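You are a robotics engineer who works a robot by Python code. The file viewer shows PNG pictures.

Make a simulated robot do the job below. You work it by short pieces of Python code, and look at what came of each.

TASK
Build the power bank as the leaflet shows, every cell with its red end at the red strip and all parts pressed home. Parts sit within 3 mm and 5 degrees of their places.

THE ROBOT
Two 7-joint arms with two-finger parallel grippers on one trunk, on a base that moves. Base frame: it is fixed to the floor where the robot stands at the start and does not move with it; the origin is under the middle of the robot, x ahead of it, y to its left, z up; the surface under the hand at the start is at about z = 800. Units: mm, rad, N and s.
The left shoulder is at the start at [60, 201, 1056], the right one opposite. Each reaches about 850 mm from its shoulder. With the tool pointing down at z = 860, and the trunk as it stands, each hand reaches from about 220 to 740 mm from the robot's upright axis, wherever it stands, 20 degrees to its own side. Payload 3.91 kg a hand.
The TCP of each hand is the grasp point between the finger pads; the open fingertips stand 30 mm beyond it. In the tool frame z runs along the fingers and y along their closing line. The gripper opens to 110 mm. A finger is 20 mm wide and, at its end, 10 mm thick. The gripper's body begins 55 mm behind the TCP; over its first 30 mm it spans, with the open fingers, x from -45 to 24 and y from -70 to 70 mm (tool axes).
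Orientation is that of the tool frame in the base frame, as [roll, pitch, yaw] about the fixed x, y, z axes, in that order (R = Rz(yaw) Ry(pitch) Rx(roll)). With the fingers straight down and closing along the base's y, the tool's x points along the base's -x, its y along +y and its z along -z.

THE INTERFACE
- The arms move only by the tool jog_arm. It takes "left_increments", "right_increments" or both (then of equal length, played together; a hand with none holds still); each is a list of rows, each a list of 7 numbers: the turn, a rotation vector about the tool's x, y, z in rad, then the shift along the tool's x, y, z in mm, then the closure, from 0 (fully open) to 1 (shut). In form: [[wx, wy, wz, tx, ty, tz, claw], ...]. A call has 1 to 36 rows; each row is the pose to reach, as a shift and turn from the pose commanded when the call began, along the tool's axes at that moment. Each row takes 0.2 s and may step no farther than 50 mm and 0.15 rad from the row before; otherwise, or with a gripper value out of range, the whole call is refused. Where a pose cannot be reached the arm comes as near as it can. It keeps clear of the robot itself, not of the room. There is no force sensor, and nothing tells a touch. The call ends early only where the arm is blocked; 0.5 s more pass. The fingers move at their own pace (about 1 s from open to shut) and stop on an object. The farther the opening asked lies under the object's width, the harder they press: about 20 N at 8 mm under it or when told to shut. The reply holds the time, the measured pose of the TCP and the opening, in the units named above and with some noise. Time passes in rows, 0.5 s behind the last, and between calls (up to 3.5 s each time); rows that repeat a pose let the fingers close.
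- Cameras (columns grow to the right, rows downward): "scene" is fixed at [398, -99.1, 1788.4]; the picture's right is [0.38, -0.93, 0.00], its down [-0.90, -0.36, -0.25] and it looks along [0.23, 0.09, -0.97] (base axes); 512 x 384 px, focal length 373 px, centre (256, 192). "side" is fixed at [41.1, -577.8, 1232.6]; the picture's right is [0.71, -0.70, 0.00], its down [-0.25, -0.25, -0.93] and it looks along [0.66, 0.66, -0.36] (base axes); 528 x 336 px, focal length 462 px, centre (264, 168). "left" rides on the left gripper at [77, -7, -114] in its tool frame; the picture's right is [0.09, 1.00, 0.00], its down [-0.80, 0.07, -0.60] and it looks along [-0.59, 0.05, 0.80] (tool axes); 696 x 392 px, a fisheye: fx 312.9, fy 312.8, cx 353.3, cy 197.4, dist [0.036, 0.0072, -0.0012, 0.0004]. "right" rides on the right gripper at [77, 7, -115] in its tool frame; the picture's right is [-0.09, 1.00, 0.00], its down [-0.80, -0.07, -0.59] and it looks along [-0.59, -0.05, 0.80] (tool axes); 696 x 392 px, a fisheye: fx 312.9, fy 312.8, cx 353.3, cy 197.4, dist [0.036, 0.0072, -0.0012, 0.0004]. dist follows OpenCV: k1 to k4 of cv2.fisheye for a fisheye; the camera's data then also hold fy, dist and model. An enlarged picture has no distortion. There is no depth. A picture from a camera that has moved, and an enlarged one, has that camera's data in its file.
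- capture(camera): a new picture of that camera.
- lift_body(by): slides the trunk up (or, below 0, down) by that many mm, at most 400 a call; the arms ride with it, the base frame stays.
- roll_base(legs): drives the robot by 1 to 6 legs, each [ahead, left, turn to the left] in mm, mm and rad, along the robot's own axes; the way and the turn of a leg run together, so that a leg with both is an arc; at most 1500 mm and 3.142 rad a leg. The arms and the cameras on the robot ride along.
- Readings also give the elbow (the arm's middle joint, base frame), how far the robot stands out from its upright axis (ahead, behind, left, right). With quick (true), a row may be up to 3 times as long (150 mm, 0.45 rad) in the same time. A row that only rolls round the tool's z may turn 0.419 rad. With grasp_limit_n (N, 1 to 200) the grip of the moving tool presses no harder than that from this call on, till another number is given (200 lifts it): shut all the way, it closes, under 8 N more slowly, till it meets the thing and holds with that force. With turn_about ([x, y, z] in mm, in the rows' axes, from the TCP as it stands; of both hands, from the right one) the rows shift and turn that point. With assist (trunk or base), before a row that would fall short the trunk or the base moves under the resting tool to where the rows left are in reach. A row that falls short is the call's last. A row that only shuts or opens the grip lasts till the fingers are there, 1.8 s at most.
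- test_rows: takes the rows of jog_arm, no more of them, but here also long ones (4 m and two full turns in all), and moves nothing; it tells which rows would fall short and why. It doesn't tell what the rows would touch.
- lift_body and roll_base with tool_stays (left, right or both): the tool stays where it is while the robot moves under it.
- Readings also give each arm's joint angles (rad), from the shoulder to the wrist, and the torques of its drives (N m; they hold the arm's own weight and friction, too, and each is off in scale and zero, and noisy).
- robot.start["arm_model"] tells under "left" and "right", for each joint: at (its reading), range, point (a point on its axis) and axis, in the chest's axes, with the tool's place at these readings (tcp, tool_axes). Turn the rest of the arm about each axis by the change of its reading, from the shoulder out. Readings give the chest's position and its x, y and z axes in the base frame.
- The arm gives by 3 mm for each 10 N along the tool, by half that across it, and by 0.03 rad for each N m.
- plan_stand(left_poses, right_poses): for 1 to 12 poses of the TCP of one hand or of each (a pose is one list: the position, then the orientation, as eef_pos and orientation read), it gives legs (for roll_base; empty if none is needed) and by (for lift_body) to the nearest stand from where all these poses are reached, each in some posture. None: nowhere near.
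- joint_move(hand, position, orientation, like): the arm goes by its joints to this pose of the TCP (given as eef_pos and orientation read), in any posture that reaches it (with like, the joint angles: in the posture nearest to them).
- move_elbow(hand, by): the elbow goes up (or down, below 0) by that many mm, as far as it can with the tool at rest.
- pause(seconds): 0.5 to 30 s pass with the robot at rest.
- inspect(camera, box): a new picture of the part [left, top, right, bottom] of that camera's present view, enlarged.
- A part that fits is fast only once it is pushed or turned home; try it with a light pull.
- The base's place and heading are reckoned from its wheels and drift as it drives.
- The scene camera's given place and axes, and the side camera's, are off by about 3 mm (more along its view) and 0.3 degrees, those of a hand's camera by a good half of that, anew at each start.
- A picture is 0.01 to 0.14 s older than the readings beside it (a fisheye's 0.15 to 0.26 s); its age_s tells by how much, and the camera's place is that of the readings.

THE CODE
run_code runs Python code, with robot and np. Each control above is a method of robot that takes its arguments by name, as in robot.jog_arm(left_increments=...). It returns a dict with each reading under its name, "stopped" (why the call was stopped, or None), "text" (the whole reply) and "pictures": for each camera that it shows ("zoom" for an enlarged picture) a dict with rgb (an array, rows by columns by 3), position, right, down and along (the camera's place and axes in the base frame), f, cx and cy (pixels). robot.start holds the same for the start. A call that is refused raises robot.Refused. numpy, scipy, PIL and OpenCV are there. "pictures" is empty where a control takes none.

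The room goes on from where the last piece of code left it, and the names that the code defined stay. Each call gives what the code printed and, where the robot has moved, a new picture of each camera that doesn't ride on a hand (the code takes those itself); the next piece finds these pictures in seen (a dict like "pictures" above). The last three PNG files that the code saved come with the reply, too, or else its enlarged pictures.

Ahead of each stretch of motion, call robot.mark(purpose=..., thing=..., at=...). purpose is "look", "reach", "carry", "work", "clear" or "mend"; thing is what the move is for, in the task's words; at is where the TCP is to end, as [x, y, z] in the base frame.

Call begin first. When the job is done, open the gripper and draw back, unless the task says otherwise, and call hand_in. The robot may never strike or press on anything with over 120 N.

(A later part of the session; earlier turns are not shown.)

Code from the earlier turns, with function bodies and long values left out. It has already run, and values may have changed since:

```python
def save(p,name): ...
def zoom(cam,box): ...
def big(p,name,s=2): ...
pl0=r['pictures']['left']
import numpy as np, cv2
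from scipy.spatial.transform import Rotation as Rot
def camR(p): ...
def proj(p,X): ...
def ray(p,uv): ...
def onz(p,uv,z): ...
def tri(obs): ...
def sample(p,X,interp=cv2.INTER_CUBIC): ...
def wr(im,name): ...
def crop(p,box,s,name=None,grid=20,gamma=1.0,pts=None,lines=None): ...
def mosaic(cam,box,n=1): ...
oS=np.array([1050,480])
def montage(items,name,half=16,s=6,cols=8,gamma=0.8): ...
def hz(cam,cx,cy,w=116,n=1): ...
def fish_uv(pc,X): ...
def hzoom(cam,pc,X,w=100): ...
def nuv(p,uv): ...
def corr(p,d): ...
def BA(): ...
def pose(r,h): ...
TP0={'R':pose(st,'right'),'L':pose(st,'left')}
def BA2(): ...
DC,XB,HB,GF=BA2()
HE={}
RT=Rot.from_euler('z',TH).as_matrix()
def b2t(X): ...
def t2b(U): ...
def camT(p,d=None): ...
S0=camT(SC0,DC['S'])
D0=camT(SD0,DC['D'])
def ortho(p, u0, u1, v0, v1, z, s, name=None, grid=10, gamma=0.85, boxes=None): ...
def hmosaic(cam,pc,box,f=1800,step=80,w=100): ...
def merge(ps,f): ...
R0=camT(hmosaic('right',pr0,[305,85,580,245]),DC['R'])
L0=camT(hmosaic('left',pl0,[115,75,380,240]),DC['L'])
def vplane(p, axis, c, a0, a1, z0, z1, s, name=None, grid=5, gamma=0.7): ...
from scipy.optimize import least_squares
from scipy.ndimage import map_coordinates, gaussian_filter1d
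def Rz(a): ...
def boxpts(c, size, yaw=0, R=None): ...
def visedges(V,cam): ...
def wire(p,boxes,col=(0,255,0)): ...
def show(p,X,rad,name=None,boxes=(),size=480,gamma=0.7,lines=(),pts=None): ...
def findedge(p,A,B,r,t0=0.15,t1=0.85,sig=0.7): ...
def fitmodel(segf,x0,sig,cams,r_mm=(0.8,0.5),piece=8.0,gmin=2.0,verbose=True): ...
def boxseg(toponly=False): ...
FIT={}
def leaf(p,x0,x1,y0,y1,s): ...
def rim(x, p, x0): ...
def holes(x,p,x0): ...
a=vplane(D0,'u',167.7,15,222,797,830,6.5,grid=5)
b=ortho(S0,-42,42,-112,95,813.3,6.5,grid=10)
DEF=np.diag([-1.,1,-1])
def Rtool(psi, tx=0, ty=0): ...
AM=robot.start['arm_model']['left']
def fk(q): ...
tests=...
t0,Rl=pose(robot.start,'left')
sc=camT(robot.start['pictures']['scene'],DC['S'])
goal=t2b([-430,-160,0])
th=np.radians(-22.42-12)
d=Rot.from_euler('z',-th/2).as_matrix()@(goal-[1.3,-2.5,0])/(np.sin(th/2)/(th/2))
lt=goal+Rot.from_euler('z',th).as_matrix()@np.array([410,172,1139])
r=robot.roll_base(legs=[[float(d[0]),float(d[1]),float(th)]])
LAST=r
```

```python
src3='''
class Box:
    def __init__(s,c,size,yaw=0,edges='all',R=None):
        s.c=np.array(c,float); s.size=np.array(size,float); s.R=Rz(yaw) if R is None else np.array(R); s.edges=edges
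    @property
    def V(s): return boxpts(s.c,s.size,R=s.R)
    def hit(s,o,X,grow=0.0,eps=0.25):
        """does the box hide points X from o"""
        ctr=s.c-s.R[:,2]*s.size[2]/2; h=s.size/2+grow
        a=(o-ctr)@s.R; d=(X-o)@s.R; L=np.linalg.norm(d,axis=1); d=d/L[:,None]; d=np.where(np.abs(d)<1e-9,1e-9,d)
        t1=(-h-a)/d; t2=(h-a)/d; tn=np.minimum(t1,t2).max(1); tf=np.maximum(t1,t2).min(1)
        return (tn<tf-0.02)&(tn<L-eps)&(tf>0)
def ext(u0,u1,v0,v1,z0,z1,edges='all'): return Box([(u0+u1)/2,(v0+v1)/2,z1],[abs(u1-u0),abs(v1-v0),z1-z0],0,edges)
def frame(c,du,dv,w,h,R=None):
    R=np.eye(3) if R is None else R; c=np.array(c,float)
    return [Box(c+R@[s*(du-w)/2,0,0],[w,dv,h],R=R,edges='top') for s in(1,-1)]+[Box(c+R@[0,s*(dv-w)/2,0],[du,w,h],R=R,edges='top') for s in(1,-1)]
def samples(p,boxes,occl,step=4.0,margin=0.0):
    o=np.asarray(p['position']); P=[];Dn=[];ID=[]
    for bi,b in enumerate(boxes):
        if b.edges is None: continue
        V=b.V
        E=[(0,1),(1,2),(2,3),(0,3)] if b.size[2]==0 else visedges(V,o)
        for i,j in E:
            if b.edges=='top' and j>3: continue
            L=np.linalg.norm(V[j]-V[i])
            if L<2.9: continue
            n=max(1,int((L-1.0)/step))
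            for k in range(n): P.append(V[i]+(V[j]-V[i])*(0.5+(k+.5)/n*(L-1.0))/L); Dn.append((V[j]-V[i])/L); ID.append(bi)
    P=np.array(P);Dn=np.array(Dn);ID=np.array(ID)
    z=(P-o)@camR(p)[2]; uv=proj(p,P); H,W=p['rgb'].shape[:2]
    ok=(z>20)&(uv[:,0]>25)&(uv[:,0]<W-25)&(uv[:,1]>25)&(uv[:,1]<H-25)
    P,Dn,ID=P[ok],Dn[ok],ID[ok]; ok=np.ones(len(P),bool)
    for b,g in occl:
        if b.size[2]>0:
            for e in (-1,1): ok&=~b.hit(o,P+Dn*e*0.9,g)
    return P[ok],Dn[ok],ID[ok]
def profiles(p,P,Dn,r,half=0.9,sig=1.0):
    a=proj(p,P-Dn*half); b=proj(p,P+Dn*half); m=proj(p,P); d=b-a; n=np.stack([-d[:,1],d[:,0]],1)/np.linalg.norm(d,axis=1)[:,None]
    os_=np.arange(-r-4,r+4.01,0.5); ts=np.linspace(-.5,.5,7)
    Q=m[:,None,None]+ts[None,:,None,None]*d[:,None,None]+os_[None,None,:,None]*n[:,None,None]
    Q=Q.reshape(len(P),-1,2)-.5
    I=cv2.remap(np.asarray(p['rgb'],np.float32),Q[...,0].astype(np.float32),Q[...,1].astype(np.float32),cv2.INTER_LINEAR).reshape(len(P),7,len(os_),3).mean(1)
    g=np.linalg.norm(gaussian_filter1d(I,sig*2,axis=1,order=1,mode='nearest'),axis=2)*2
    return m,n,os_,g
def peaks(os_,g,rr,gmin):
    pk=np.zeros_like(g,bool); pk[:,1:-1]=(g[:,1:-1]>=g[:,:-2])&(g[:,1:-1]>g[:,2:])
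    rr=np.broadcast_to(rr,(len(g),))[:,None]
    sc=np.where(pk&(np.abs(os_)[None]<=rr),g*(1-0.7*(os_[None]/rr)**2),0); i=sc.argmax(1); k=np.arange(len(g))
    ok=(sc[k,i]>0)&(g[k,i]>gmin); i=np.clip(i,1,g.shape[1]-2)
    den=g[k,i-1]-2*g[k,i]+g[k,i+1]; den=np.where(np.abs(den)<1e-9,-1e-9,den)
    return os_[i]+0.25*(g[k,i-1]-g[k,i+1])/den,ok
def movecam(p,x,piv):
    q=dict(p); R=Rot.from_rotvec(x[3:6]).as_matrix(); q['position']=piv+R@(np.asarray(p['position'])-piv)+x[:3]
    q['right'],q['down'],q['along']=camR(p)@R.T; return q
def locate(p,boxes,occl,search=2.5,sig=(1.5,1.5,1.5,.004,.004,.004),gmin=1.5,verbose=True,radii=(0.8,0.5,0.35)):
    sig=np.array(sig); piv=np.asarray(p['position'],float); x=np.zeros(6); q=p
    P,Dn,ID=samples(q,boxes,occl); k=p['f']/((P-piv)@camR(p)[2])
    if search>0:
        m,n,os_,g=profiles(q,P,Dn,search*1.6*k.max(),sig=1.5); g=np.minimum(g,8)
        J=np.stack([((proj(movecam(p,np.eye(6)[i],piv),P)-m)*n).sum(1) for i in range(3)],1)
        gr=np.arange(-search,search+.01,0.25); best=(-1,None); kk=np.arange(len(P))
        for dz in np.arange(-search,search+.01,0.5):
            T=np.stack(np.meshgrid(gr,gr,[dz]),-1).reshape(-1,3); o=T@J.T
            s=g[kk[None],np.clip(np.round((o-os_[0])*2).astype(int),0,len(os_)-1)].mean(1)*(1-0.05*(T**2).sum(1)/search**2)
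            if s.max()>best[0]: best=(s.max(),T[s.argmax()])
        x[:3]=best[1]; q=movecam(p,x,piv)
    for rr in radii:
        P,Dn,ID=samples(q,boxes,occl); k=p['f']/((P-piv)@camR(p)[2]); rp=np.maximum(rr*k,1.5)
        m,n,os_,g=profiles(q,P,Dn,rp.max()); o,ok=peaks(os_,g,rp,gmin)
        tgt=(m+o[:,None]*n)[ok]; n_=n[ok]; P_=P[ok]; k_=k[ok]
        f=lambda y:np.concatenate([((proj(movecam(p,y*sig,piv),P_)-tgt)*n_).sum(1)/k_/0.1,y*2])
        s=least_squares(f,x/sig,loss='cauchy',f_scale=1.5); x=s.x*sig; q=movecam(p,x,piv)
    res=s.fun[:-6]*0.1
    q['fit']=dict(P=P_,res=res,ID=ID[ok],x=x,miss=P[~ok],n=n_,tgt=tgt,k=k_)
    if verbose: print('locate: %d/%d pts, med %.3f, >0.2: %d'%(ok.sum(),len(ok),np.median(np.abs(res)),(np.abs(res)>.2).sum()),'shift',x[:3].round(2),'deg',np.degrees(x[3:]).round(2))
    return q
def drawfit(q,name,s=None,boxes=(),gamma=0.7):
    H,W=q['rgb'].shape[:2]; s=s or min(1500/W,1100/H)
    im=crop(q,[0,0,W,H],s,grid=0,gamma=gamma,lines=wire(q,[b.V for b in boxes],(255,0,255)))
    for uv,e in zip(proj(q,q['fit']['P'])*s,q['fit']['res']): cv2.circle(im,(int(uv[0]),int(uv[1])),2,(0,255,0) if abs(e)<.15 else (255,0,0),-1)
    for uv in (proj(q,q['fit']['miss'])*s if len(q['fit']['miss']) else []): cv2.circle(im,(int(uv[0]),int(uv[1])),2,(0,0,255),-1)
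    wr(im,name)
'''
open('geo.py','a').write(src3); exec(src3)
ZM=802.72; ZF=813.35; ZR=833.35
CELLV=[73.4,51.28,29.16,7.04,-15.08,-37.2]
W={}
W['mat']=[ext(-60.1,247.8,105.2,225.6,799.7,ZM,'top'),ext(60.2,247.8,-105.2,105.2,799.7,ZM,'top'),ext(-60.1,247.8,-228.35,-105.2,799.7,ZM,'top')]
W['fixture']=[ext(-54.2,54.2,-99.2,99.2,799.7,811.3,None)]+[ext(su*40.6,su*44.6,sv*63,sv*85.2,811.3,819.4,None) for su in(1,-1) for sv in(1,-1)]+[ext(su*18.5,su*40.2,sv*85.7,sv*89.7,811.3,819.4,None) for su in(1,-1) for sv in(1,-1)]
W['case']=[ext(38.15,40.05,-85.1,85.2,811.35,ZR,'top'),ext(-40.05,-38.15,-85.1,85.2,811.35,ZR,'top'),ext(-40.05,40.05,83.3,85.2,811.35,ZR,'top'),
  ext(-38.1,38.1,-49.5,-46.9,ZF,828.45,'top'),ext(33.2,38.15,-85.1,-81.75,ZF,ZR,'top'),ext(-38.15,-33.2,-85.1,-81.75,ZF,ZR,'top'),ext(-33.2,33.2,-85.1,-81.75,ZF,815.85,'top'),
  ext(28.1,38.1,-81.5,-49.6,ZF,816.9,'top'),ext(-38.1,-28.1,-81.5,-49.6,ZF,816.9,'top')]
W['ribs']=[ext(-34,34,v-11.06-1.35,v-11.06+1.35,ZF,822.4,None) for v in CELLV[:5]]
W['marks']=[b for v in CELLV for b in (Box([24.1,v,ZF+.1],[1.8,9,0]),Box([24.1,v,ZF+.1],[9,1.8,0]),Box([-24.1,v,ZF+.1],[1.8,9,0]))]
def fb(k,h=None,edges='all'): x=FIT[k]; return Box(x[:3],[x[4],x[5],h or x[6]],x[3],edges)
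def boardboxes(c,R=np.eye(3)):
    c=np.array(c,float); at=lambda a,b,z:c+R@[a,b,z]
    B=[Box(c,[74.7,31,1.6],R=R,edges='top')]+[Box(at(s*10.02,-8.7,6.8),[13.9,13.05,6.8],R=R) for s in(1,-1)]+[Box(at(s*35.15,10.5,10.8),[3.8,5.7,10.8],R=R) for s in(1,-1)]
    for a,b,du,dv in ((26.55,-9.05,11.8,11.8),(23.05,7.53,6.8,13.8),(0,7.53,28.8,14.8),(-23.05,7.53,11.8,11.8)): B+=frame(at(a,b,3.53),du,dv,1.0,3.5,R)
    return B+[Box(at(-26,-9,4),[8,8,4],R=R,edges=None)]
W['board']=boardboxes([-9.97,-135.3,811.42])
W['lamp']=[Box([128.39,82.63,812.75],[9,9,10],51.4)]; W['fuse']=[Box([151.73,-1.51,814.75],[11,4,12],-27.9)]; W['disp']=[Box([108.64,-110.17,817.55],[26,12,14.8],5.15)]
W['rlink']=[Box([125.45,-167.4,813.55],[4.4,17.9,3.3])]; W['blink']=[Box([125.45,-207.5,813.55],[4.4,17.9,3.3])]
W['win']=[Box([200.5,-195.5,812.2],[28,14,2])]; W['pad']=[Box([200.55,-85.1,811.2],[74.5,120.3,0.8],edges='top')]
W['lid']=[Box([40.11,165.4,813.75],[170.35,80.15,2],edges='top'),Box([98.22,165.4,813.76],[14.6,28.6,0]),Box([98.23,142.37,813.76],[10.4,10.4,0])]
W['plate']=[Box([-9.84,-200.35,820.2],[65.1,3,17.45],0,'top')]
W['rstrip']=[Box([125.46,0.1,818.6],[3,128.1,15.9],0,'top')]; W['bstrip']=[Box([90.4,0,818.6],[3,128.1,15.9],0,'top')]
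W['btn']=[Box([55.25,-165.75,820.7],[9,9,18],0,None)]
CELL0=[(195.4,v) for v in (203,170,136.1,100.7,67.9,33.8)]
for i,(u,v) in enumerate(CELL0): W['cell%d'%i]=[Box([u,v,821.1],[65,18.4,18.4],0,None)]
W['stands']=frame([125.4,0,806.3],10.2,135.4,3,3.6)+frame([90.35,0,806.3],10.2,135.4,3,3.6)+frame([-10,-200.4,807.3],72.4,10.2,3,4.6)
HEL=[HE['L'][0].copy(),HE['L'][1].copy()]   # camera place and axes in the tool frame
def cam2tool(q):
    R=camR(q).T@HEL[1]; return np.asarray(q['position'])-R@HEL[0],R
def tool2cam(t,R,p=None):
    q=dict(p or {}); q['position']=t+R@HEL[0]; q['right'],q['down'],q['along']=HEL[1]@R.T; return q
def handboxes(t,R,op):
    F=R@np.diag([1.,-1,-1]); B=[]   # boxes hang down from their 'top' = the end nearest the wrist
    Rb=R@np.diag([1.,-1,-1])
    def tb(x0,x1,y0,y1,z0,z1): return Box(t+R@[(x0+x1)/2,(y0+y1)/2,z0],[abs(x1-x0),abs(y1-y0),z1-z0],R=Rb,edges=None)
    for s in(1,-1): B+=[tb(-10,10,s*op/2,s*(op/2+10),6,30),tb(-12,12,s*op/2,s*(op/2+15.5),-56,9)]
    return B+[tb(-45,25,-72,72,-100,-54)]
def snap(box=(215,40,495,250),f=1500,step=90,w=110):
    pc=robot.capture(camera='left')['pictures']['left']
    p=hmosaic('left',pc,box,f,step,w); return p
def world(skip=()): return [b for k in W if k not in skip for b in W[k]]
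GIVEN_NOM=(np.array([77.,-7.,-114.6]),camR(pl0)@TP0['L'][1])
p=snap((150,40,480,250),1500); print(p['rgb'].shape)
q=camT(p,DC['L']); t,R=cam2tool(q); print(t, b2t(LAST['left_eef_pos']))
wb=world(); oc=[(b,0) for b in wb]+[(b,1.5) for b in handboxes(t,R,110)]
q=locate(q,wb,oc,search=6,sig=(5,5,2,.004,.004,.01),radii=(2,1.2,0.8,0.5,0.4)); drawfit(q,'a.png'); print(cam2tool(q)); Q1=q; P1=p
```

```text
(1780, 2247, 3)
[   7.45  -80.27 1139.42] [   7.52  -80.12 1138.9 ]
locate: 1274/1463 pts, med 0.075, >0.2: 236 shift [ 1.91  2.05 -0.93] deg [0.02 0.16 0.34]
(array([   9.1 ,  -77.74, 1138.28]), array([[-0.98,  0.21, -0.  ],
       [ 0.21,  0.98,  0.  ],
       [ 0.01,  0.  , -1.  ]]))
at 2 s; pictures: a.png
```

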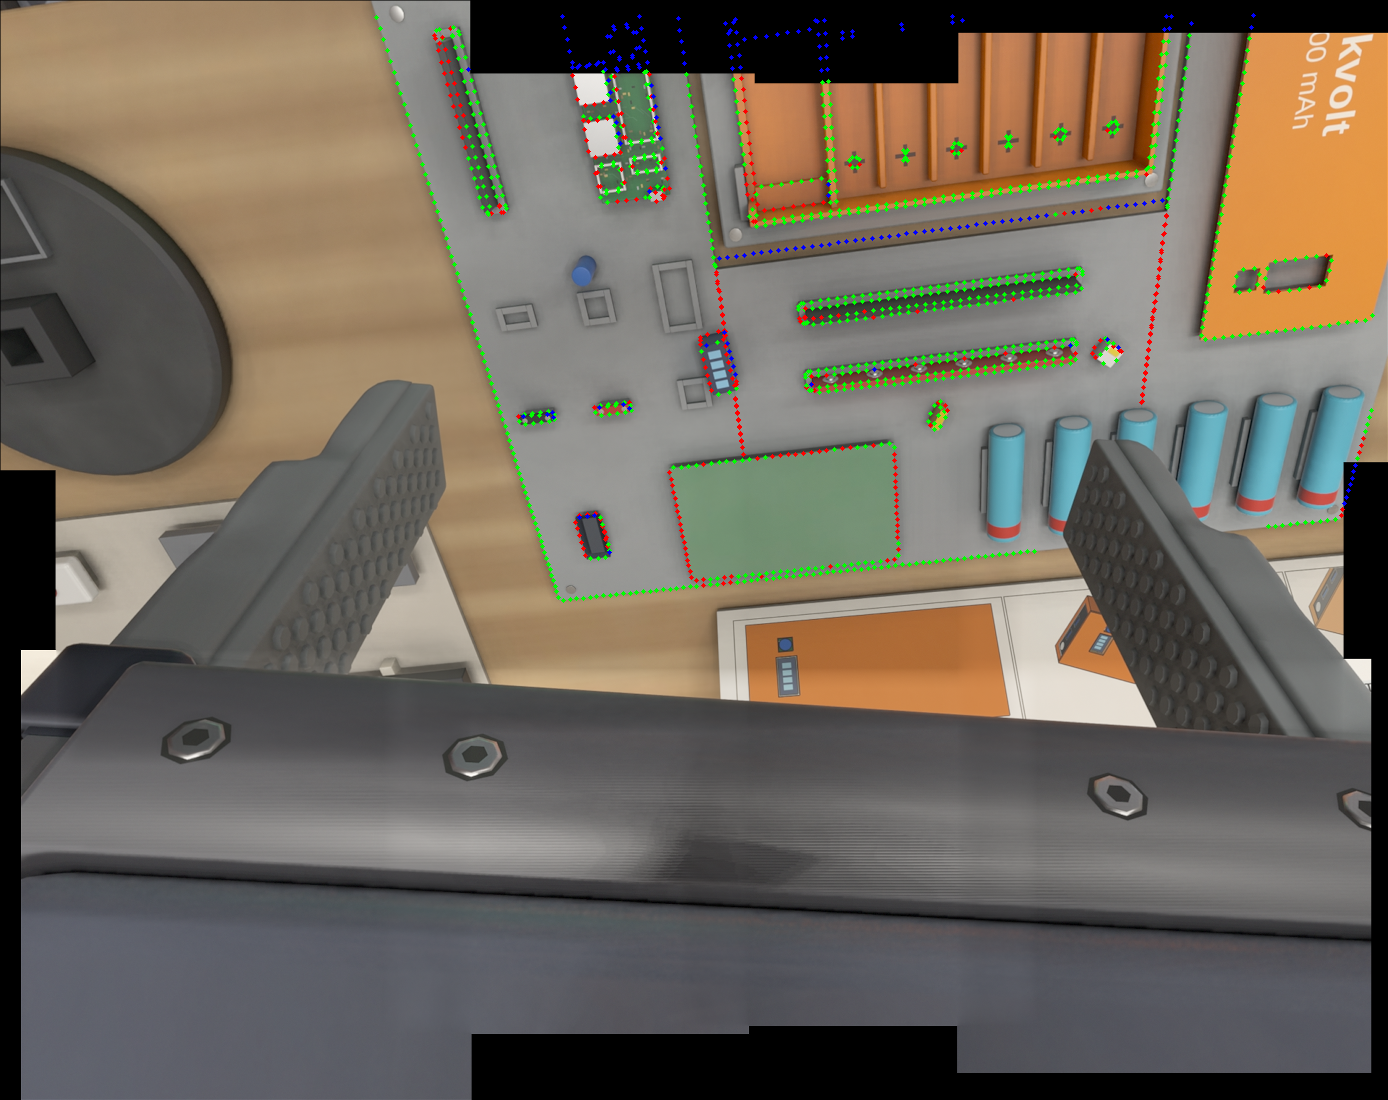

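```python
src4='''
class Line:
    size=np.zeros(3); edges='line'
    def __init__(s,A,B): s.A=np.array(A,float); s.B=np.array(B,float)
    @property
    def V(s): return np.array([s.A,s.B])
def samples(p,boxes,occl,step=4.0):
    o=np.asarray(p['position']); P=[];Dn=[];ID=[]
    for bi,b in enumerate(boxes):
        if b.edges is None: continue
        V=b.V
        E=[(0,1)] if b.edges=='line' else [(0,1),(1,2),(2,3),(0,3)] if b.size[2]==0 else visedges(V,o)
        for i,j in E:
            if b.edges=='top' and j>3: continue
            L=np.linalg.norm(V[j]-V[i])
            if L<2.9: continue
            n=max(1,int((L-1.0)/(step if L<100 else 1.6*step)))
            for k in range(n): P.append(V[i]+(V[j]-V[i])*(0.5+(k+.5)/n*(L-1.0))/L); Dn.append((V[j]-V[i])/L); ID.append(bi)
    P=np.array(P);Dn=np.array(Dn);ID=np.array(ID)
    z=(P-o)@camR(p)[2]; uv=proj(p,P); H,W=p['rgb'].shape[:2]
    ok=(z>20)&(uv[:,0]>25)&(uv[:,0]<W-25)&(uv[:,1]>25)&(uv[:,1]<H-25)
    P,Dn,ID,uv=P[ok],Dn[ok],ID[ok],uv[ok].astype(int); ok=np.ones(len(P),bool)
    for dx,dy in((20,20),(-20,20),(20,-20),(-20,-20)): ok&=p['rgb'][uv[:,1]+dy,uv[:,0]+dx].sum(1)>0
    for b,g in occl:
        if b.size[2]>0:
            for e in (-1,1): ok&=~b.hit(o,P+Dn*e*0.9,g)
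    return P[ok],Dn[ok],ID[ok]
'''
open('geo.py','a').write(src4); exec(src4)
def matseg(x,p,x0):
    u0,u1,u2,v0,v1,v2,v3,z=x
    C=[(u0,v0),(u2,v0),(u2,v3),(u0,v3),(u0,v2),(u1,v2),(u1,v1),(u0,v1)]
    return [((*C[i],z),(*C[(i+1)%8],z)) for i in range(8)]
xm=fitmodel(matseg,[-60.1,63.3,247.8,-228.35,-105.2,105.2,225.6,802.72],[1]*7+[0],[S0],r_mm=(0.6,0.45)); print(xm)
W['mat']=[Line(a,b) for a,b in matseg(xm,None,None)]
def report(q,skip=()):
    names=[k for k in W if k not in skip for b in W[k]]; f=q['fit']; out=[]
    for k in W:
        m=np.array([names[i]==k for i in f['ID']])
        if m.sum()>3:
            J=np.stack([((proj(q,f['P'][m]+e)-proj(q,f['P'][m]))*f['n'][m]).sum(1)/f['k'][m] for e in np.eye(3)[:2]],1)
            s=least_squares(lambda d:np.r_[(J@d+f['res'][m])/.1,d],[0,0],loss='cauchy'); out.append('%s(%d) %s'%(k,m.sum(),s.x.round(2)))
    print('; '.join(out))
wb=world(); oc=[(b,0) for b in wb]+[(b,1.5) for b in handboxes(t,R,110)]
q=camT(P1,DC['L']); q=locate(q,wb,oc,search=6,sig=(5,5,2,.004,.004,.01),radii=(1.5,1.0,0.7,0.5,0.4)); report(q); print(cam2tool(q)[0]); Q1=q
show(q,[120,-120,810],(130,85),'a.png',[b.V for k in('pad','win','disp','rlink','blink','rstrip','bstrip','fuse') for b in W[k]],1500);
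```

```text
n 218 med res mm 0.021 >0.3: 0  [ -60.     63.49  247.58 -228.53 -105.36  105.25  225.4   802.72]
locate: 913/976 pts, med 0.064, >0.2: 143 shift [ 2.45  2.39 -0.6 ] deg [-0.03  0.23  0.31]
mat(122) [0.03 0.01]; case(136) [ 0.03 -0.01]; marks(44) [-0.08 -0.04]; board(103) [-0.02  0.09]; lamp(14) [-0.05  0.08]; fuse(15) [-0.04 -0.1 ]; disp(29) [0.13 0.18]; rlink(15) [ 0.   -0.05]; blink(14) [-0.01 -0.01]; win(24) [0.1  0.08]; pad(72) [-0.13  0.07]; lid(64) [ 0.12 -0.01]; plate(31) [ 0.02 -0.26]; rstrip(40) [-0.09 -0.14]; bstrip(40) [-0.03  0.02]; stands(150) [ 0.02 -0.05]
[   9.48  -77.52 1138.51]
at 2 s; pictures: a.png
```

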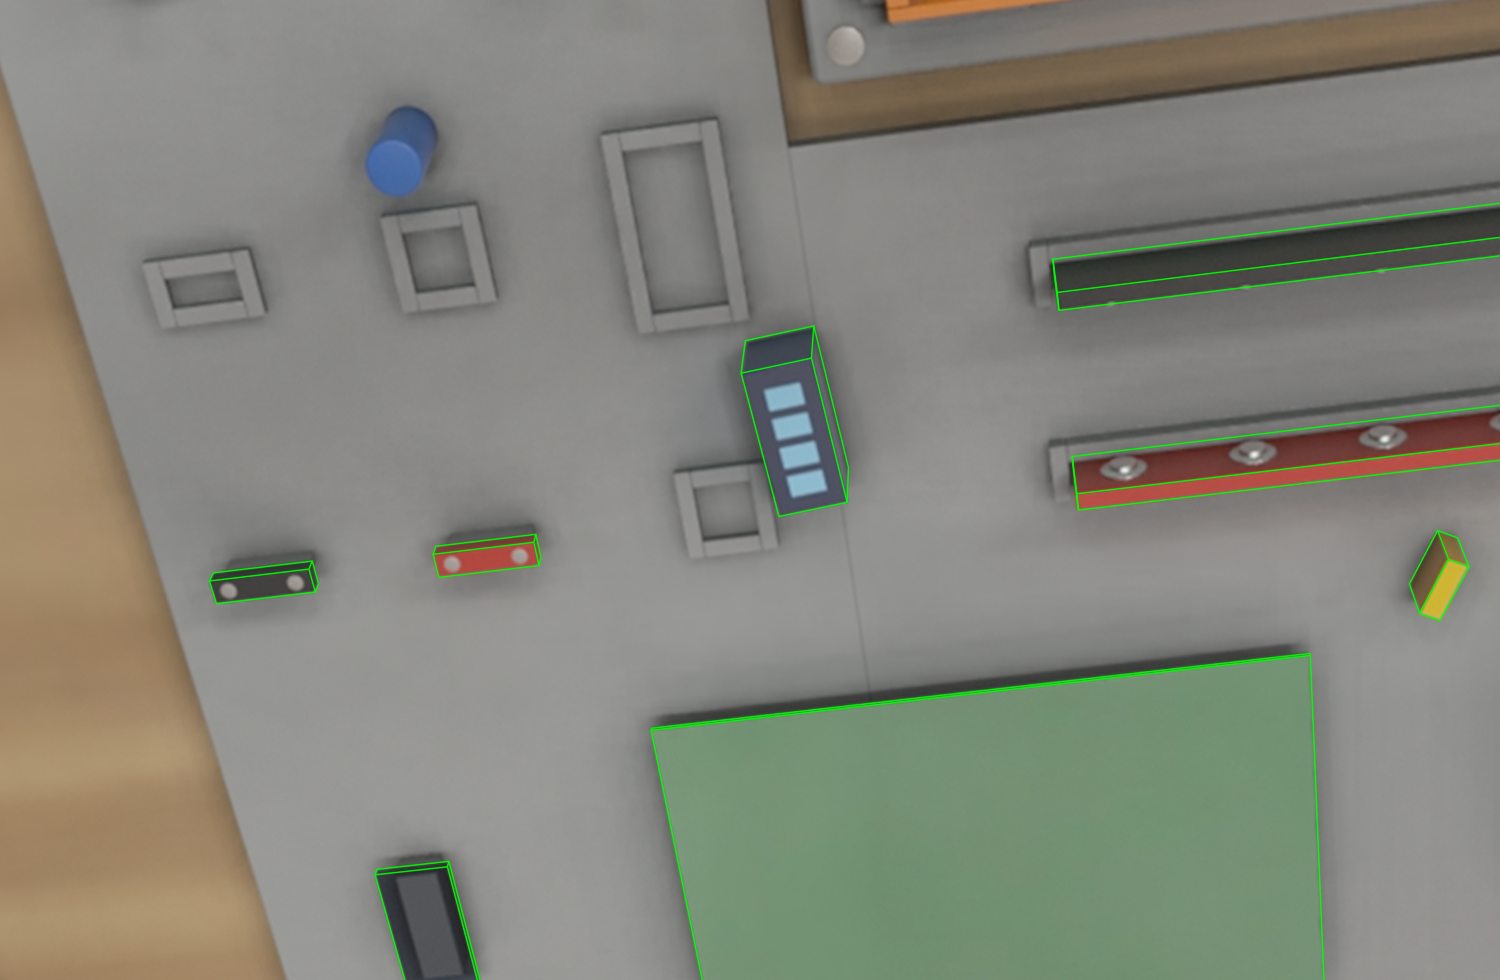

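```python
src5='''
from scipy.ndimage import uniform_filter1d
def angs(R,near=0):
    e=Rot.from_matrix(DEF.T@R@np.eye(3)); 
    M=R@DEF.T   # = Rz(psi) DEF Rxy DEF^T
    # solve by small least squares
    s=least_squares(lambda a:Rot.from_matrix(Rtool(*a).T@R).as_rotvec(),[near+((np.degrees(np.arctan2(R[1,1],R[0,1]))-90-near+180)%360-180),0,0])
    return s.x
def tip(t,R): return t+30*R[:,2]
LOG=[]
def plan(wps,smooth=0.4):
    """wps: dicts with p (fingertip centre, table frame), a (psi,tx,ty), op (mm), v (mm/s), hold (s)"""
    st=np.r_[CUR['p'],CUR['a'],CUR['op']]; T=[0.]; S=[st]
    for w in wps:
        s=S[-1].copy()
        if 'p' in w: s[:3]=w['p']
        if 'dz' in w: s[2]+=w['dz']
        if 'a' in w: s[3:6]=(list(np.atleast_1d(w['a']))+[0,0])[:3]
        if 'op' in w: s[6]=w['op']
        ang=np.linalg.norm(Rot.from_matrix(Rtool(*S[-1][3:6]).T@Rtool(*s[3:6])).as_rotvec())
        dt=max(np.linalg.norm(s[:3]-S[-1][:3])/w.get('v',190),ang/0.70,w.get('t',0.02))
        T.append(T[-1]+dt); S.append(s)
        if w.get('hold'): T.append(T[-1]+w['hold']); S.append(s)
    S=np.array(S); n=int(np.ceil((T[-1]+smooth)/0.2-1e-6)); T=np.array(T)*((n*0.2-smooth)/T[-1])+smooth/2
    tt=np.arange(0,n*0.2+0.005,0.01); X=np.stack([np.interp(tt,T,S[:,i]) for i in range(7)],1)
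    if smooth>0: X=uniform_filter1d(X,int(round(smooth*100))+1,axis=0,mode='nearest')
    X=X[20::20]; X[-1]=S[-1]
    return X
def rows_of(X):
    R0_=Rtool(*CUR['a']); t0_=CUR['p']-30*R0_[:,2]; rows=[]
    for s in X:
        R=Rtool(*s[3:6]); t=s[:3]-30*R[:,2]
        rows.append([float(x) for x in np.r_[Rot.from_matrix(R0_.T@R).as_rotvec(),R0_.T@(t-t0_),np.clip(1-s[6]/110,0,1)]])
    return rows
def run(X,limit=None):
    global LAST
    rows=rows_of(X); kw={} if limit is None else dict(grasp_limit_n=limit)
    r=robot.jog_arm(left_increments=rows,**kw); LAST=r
    CUR['p']=X[-1][:3].copy(); CUR['a']=X[-1][3:6].copy(); CUR['op']=X[-1][6]
    R0_,t0_=CMD[1],CMD[0]; CMD[0]=t0_+R0_@np.array(rows[-1][3:6]); CMD[1]=R0_@Rot.from_rotvec(rows[-1][:3]).as_matrix()
    t,R=readT(r); CUR['opm']=r['left_opening']
    LOG.append(dict(cmd=(CMD[0].copy(),CMD[1].copy()),read=(t,R),r={k:v for k,v in r.items() if k not in('pictures','text')},vis=None))
    print('%d rows, t=%.1f'%(len(rows),r['clock']),'stopped:',r['stopped'],'| aim',CUR['p'],CUR['a'],'| read',tip(t,R),angs(R,CUR['a'][0]),'open',r['left_opening'],'chest z',r['chest position'][2],'torq',r['left_joint torques'])
    if r['stopped']: print(r['text'])
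    return r
def go(*wps,limit=None,smooth=0.4): return run(plan(list(wps),smooth),limit)
def grip(op,limit=None,n=1):
    return run(np.array([np.r_[CUR['p'],CUR['a'],op]]*n),limit)
def readT(r):
    t,R=pose(r,'left'); return DRIFT[1]@b2t(t)+DRIFT[0],DRIFT[1]@RT.T@R
def mark(purpose,thing,p,a=None):
    R=Rtool(*((list(np.atleast_1d(a))+[0,0])[:3] if a is not None else CUR['a'])); t=np.asarray(p,float)-30*R[:,2]
    robot.mark(purpose=purpose,thing=thing,at=[round(float(x),1) for x in t2b(DRIFT[1].T@(t-DRIFT[0]))])
def snap(box=(215,20,495,235),f=1500):
    l,t,r,b=box; w=125
    xs=np.linspace(l,r-w,int(np.ceil((r-l-w)/(w-22)))+1); ys=np.linspace(t,b-w,int(np.ceil((b-t-w)/(w-22)))+1)
    return merge([zoom('left',[x,y,x+w,y+w]) for y in ys for x in xs],f)
def given_tool(p):
    R=camR(p).T@GIVEN_NOM[1]; t=np.asarray(p['position'])-R@GIVEN_NOM[0]
    return DRIFT[1]@b2t(t)+DRIFT[0],DRIFT[1]@RT.T@R
def look(skip=(),held=(),name='a.png',search=2.0,update=True,box=(215,20,495,235),start='aim',rep=False):
    p=snap(box); R=Rtool(*CUR['a']); t=CUR['p']-30*R[:,2]; tg,Rg=given_tool(p)
    if start=='read': t,R=tg,Rg
    q=tool2cam(t,R,p); wb=world(skip)
    for it in range(2):
        oc=[(b,0) for b in wb]+[(b,1.0) for b in handboxes(t,R,CUR.get('opm',CUR['op']))]+[(heldbox(h,t,R),1.0) for h in held]
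        q=locate(q,wb,oc,search=search if it==0 else 0,sig=(2,2,2,.01,.01,.01),verbose=it==1,radii=(0.9,0.6,0.4) if it==0 else (0.45,0.35)); t,R=cam2tool(q)
    a=angs(R,CUR['a'][0]); print('seen tip',tip(t,R),'ang',a,'| minus aim',tip(t,R)-CUR['p'],a-CUR['a'],'| minus given',tip(t,R)-tip(tg,Rg),a-angs(Rg,a[0]))
    if LOG: LOG[-1]['vis']=(np.asarray(q['position']).copy(),camR(q)); LOG[-1]['given']=(tg,Rg)
    if update: CUR['p']=tip(t,R); CUR['a']=a
    if rep: report(q,skip)
    q['tool']=(t,R)
    if name: drawfit(q,name,boxes=[heldbox(h,t,R) for h in held])
    return q
def heldbox(h,t,R): return Box(t+R@h.c,h.size,R=R@h.R,edges=h.edges)
def tohand(b,t,R): return Box(R.T@(b.c-t),b.size,R=R.T@b.R,edges=b.edges)
'''
open('geo.py','a').write(src5); exec(src5)
tv,Rv=cam2tool(Q1); tr,Rr=pose(LAST,'left'); Rr=RT.T@Rr
dpsi=angs(Rv)[0]-angs(Rr)[0]; DRIFT=[None,Rz(dpsi)]; DRIFT[0]=np.array([9.0,-77.8,1138.9])-DRIFT[1]@b2t(tr); print(angs(Rv),angs(Rr),DRIFT[0])
t,R=readT(LAST); CUR=dict(p=tip(t,R),a=np.array([angs(R)[0],0,0]),op=110.); CMD=[t.copy(),Rtool(*CUR['a'])]; print(CUR)
wp=[dict(p=[88,-3,885],a=-88,op=22),dict(p=[90.4,0,836],a=-90,op=20,v=110)]
X=plan(wp); print(X); print(robot.test_rows(left_increments=rows_of(X))['text'])
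mark('reach','black strip',[90.4,0,836],-90)
run(X)
q=look(search=4,rep=True,start='read'); QH1=q
```

```text
[-12.32  -0.02   0.35] [-12.62  -0.03   0.06] [1.06 2.28 0.  ]
{'p': array([   8.97,  -77.78, 1108.9 ]), 'a': array([-12.32,   0.  ,   0.  ]), 'op': 110.0}
[[  11.06  -75.8  1102.99  -14.32    0.      0.    107.68]
 [  17.12  -70.07 1085.82  -20.12    0.      0.    100.93]
 [  25.26  -62.36 1062.75  -27.92    0.      0.     91.86]
 [  33.41  -54.66 1039.67  -35.72    0.      0.     82.79]
 [  41.55  -46.95 1016.59  -43.52    0.      0.     73.72]
 [  49.7   -39.24  993.52  -51.32    0.      0.     64.65]
 [  57.84  -31.53  970.44  -59.12    0.      0.     55.58]
 [  65.99  -23.83  947.36  -66.92    0.      0.     46.51]
 [  74.13  -16.12  924.29  -74.72    0.      0.     37.44]
 [  82.1    -8.58  901.25  -82.35    0.      0.     28.58]
 [  87.4    -3.44  878.88  -87.37    0.      0.     22.8 ]
 [  89.36   -1.31  857.33  -89.13    0.      0.     20.87]
 [  90.13   -0.33  841.46  -89.78    0.      0.     20.22]
 [  90.4     0.    836.    -90.      0.      0.     20.  ]]
every row is in reach
14 rows, t=5.6 stopped: None | aim [ 90.4   0.  836. ] [-90.   0.   0.] | read [ 89.58   0.66 838.7 ] [-89.84  -0.09  -0.06] open 20.4 chest z 1055.9 torq [-4.69, -15.26, 1.82, -4.56, 0.09, 0.09, 0.04]
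locate: 289/290 pts, med 0.074, >0.2: 18 shift [-0.03 -0.02 -0.  ] deg [ 0.01 -0.01  0.  ]
seen tip [ 88.12   1.76 837.26] ang [-89.81   0.1    0.24] | minus aim [-2.28  1.76  1.26] [0.19 0.1  0.24] | minus given [-0.69  1.33 -0.47] [0.19 0.24 0.24]
mat(10) [0.25 0.  ]; case(52) [ 0.05 -0.1 ]; marks(36) [0.14 0.08]; fuse(15) [ 0.04 -0.03]; pad(12) [-0.1  -0.05]; rstrip(21) [ 0.06 -0.09]; bstrip(37) [-0.06 -0.01]; stands(106) [-0.03  0.01]
at 6 s; pictures: scene, side, a.png
```

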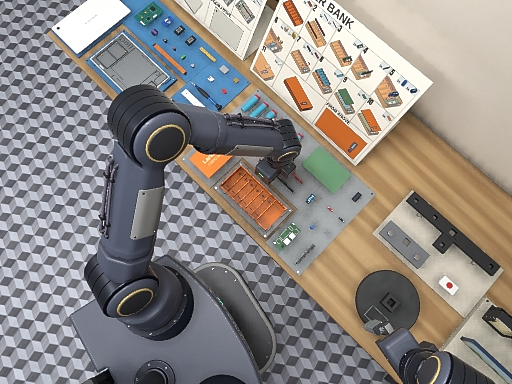

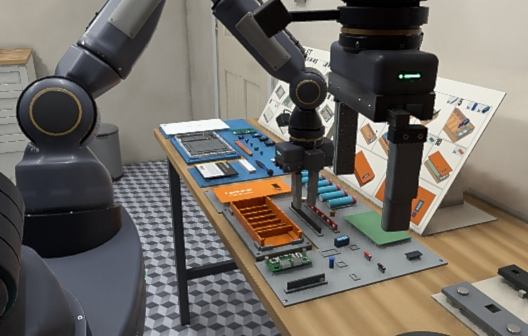

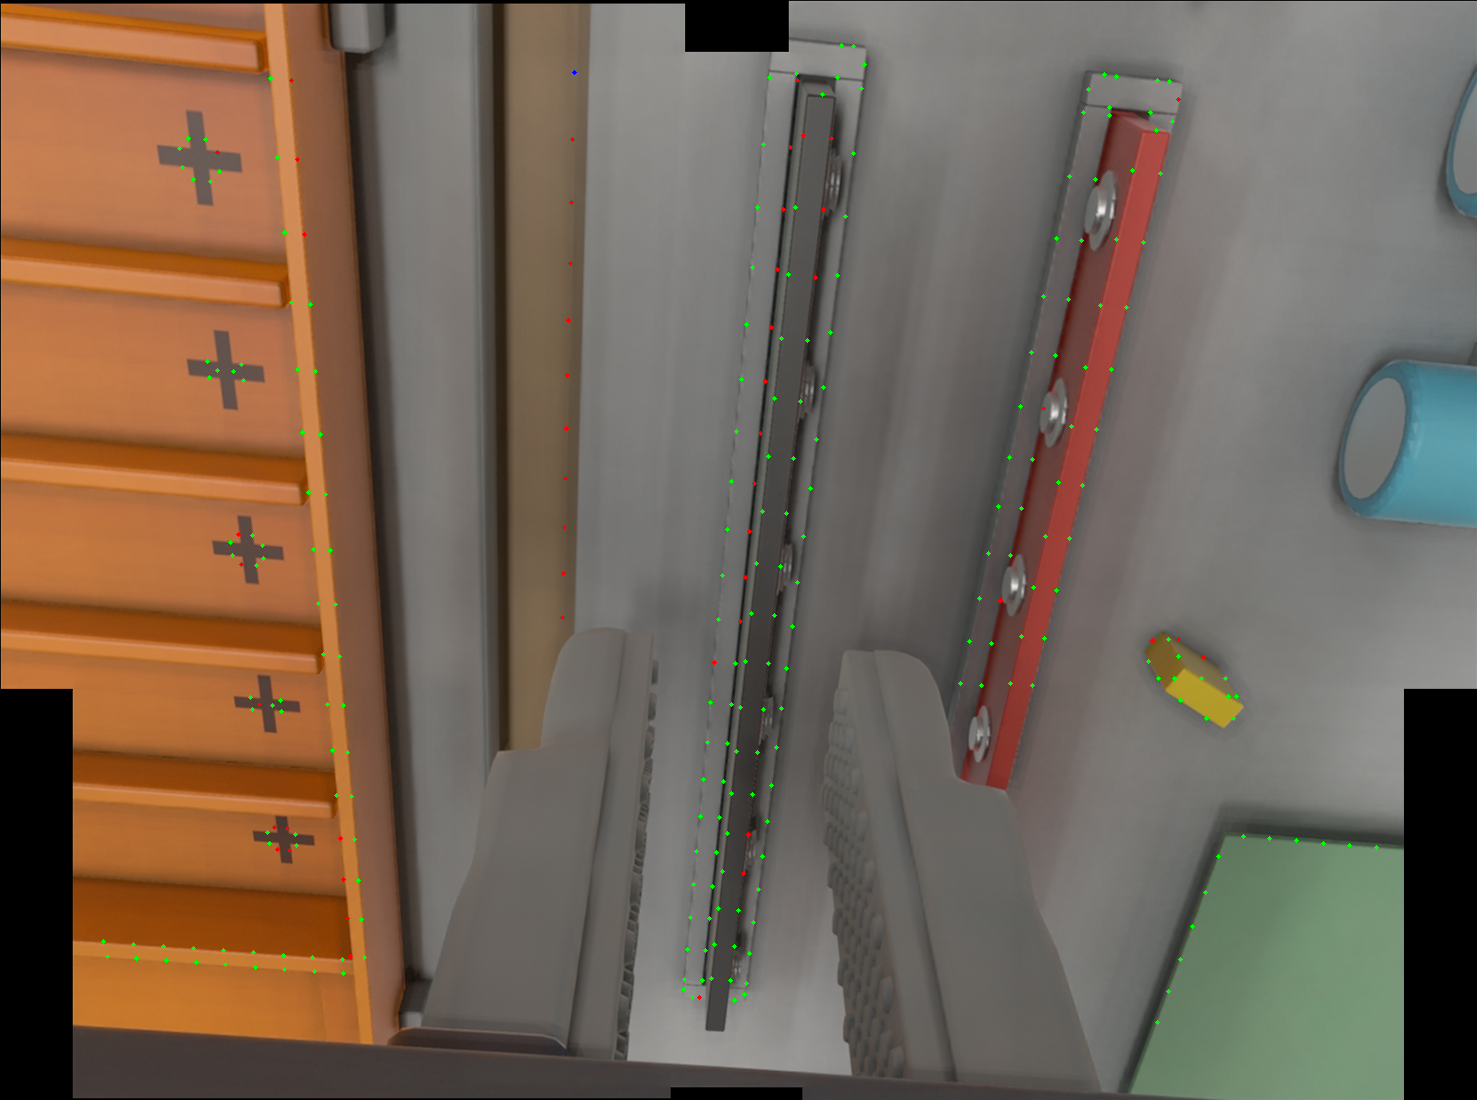

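```python
def side(X,n=2):
    u,v=proj(D0,X)/6; l=int(round(u-44)); t=int(round(v-28))
    ps=[zoom('side',[l,t,l+88,t+56]) for i in range(n)]; p=dict(ps[0]); p['rgb']=np.mean([x['rgb'].astype(np.float32) for x in ps],0); return camT(p,DC['D'])
def scene(X,n=2):
    u,v=proj(S0,X)/6; l=int(round(u-42)); t=int(round(v-32))
    ps=[zoom('scene',[l,t,l+85,t+64]) for i in range(n)]; p=dict(ps[0]); p['rgb']=np.mean([x['rgb'].astype(np.float32) for x in ps],0); return camT(p,DC['S'])
def padboxes(t,R,op,w=9.7,dl=1.0,th=3):
    return [Box(t+R@[0,s*(op/2+dl+th/2),10],[2*w,th,20],R=R@np.diag([1.,-1,-1])) for s in(1,-1)]
t,R=QH1['tool']; SD1=side(CUR['p']); PB=[b.V for b in padboxes(t,R,20.2)]
show(SD1,CUR['p']+[0,0,6],(32,20),'a.png',PB,1400,gamma=0.55)
show(QH1,CUR['p']+[0,0,4],(24,16),'b.png',PB,1400,gamma=0.8)
show(QH1,CUR['p']+[0,0,4],(24,16),'c.png',[],1400,gamma=1.0);
```

```text
at 6 s; pictures: a.png, b.png, c.png
```

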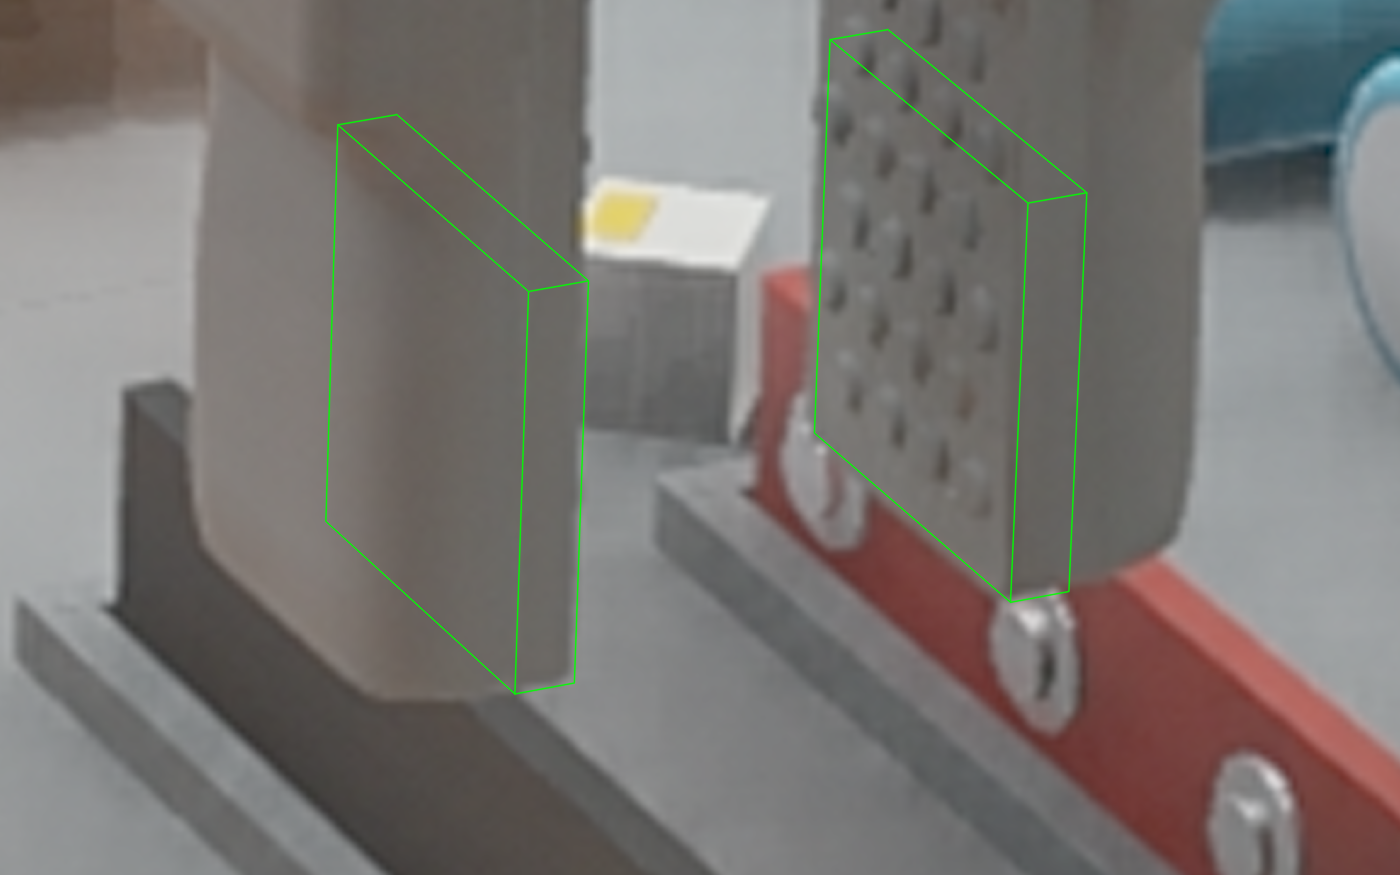

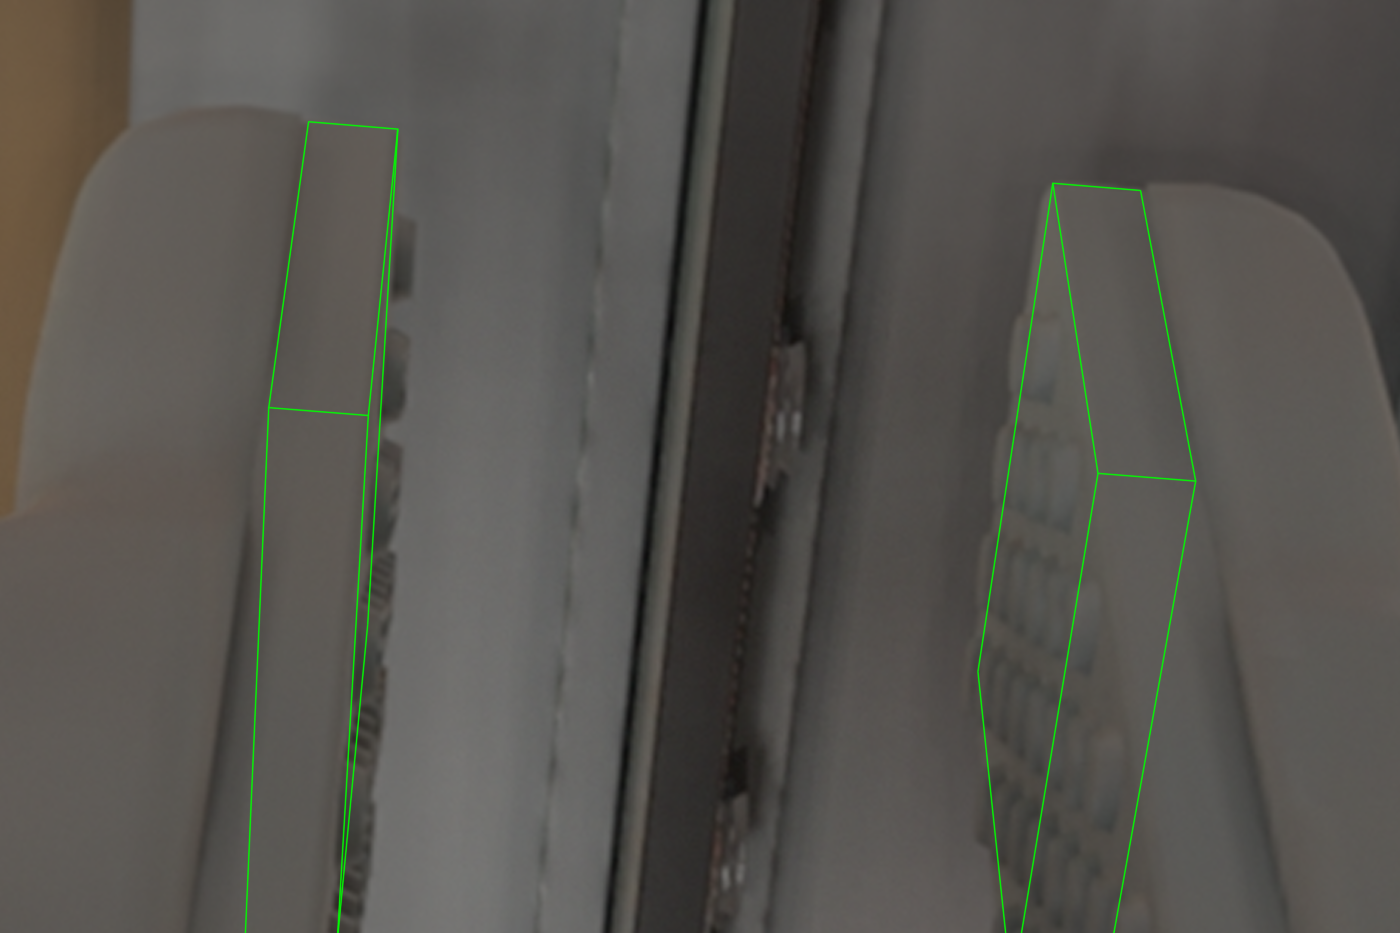

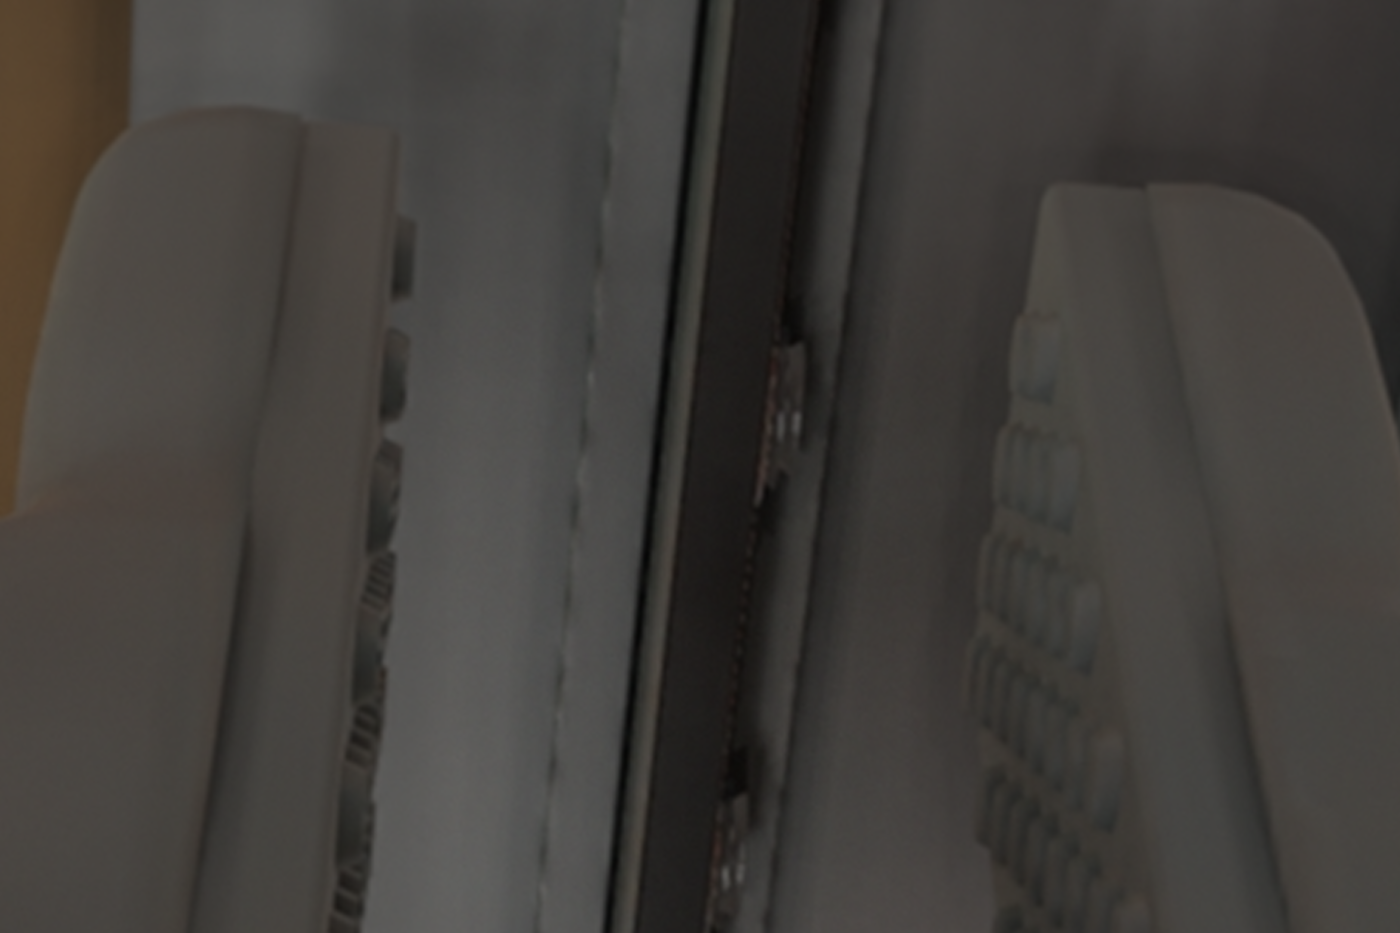

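```python
def retrim(dpos,drot):
    # move the tool frame by dpos (tool axes) and turn it by drot (deg, tool axes) about the fingertip centre
    D=Rot.from_rotvec(np.radians(drot)).as_matrix(); tp=np.array([0,0,30.]); o=tp+np.array(dpos)-D@tp
    HEL[0]=D.T@(HEL[0]-o); HEL[1]=HEL[1]@D
retrim([0,-0.15,-0.05],[-0.1,-0.26,0])
t,R=cam2tool(QH1); CUR['p']=tip(t,R); CUR['a']=angs(R,-90); print(CUR, HEL)
t1,R1=cam2tool(Q1); print(tip(t1,R1),angs(R1))
PB=[b.V for b in padboxes(t1,R1,110,dl=0.9)]
wr(np.hstack([show(Q1,t1+R1@[0,s*56,28],(14,14),None,PB,700,0.6)[:700,:700] for s in(-1,1)]),'b.png')
mark('reach','black strip',[90.4,0,815.6],-90)
go(dict(p=[90.4,0,826],a=-90,op=15,v=60),dict(p=[90.4,0,815.6],op=13,v=40))
q=look(search=1.5)
```

```text
{'p': array([ 87.97,   1.76, 837.31]), 'a': array([-89.81,   0.  ,  -0.02]), 'op': np.float64(20.0), 'opm': 20.4} [array([  76.78,   -8.09, -114.53]), array([[ 0.09,  1.  ,  0.  ],
       [-0.8 ,  0.07, -0.6 ],
       [-0.59,  0.05,  0.8 ]])]
[   9.27  -77.62 1108.56] [-12.32  -0.12   0.09]
5 rows, t=7.0 stopped: None | aim [ 90.4   0.  815.6] [-90.   0.   0.] | read [ 91.98  -1.78 815.9 ] [-89.84   0.15  -0.11] open 13.3 chest z 1055.9 torq [-4.26, -15.32, 1.69, -4.18, 0.03, -0.03, -0.07]
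locate: 225/234 pts, med 0.067, >0.2: 6 shift [ 0.01  0.04 -0.02] deg [-0.01  0.   -0.  ]
seen tip [ 90.15  -0.78 815.3 ] ang [-89.81   0.44  -0.23] | minus aim [-0.25 -0.78 -0.3 ] [ 0.19  0.44 -0.23] | minus given [-1.55  2.28 -0.39] [ 0.04  0.37 -0.24]
at 7 s; pictures: scene, side, b.png, a.png
```

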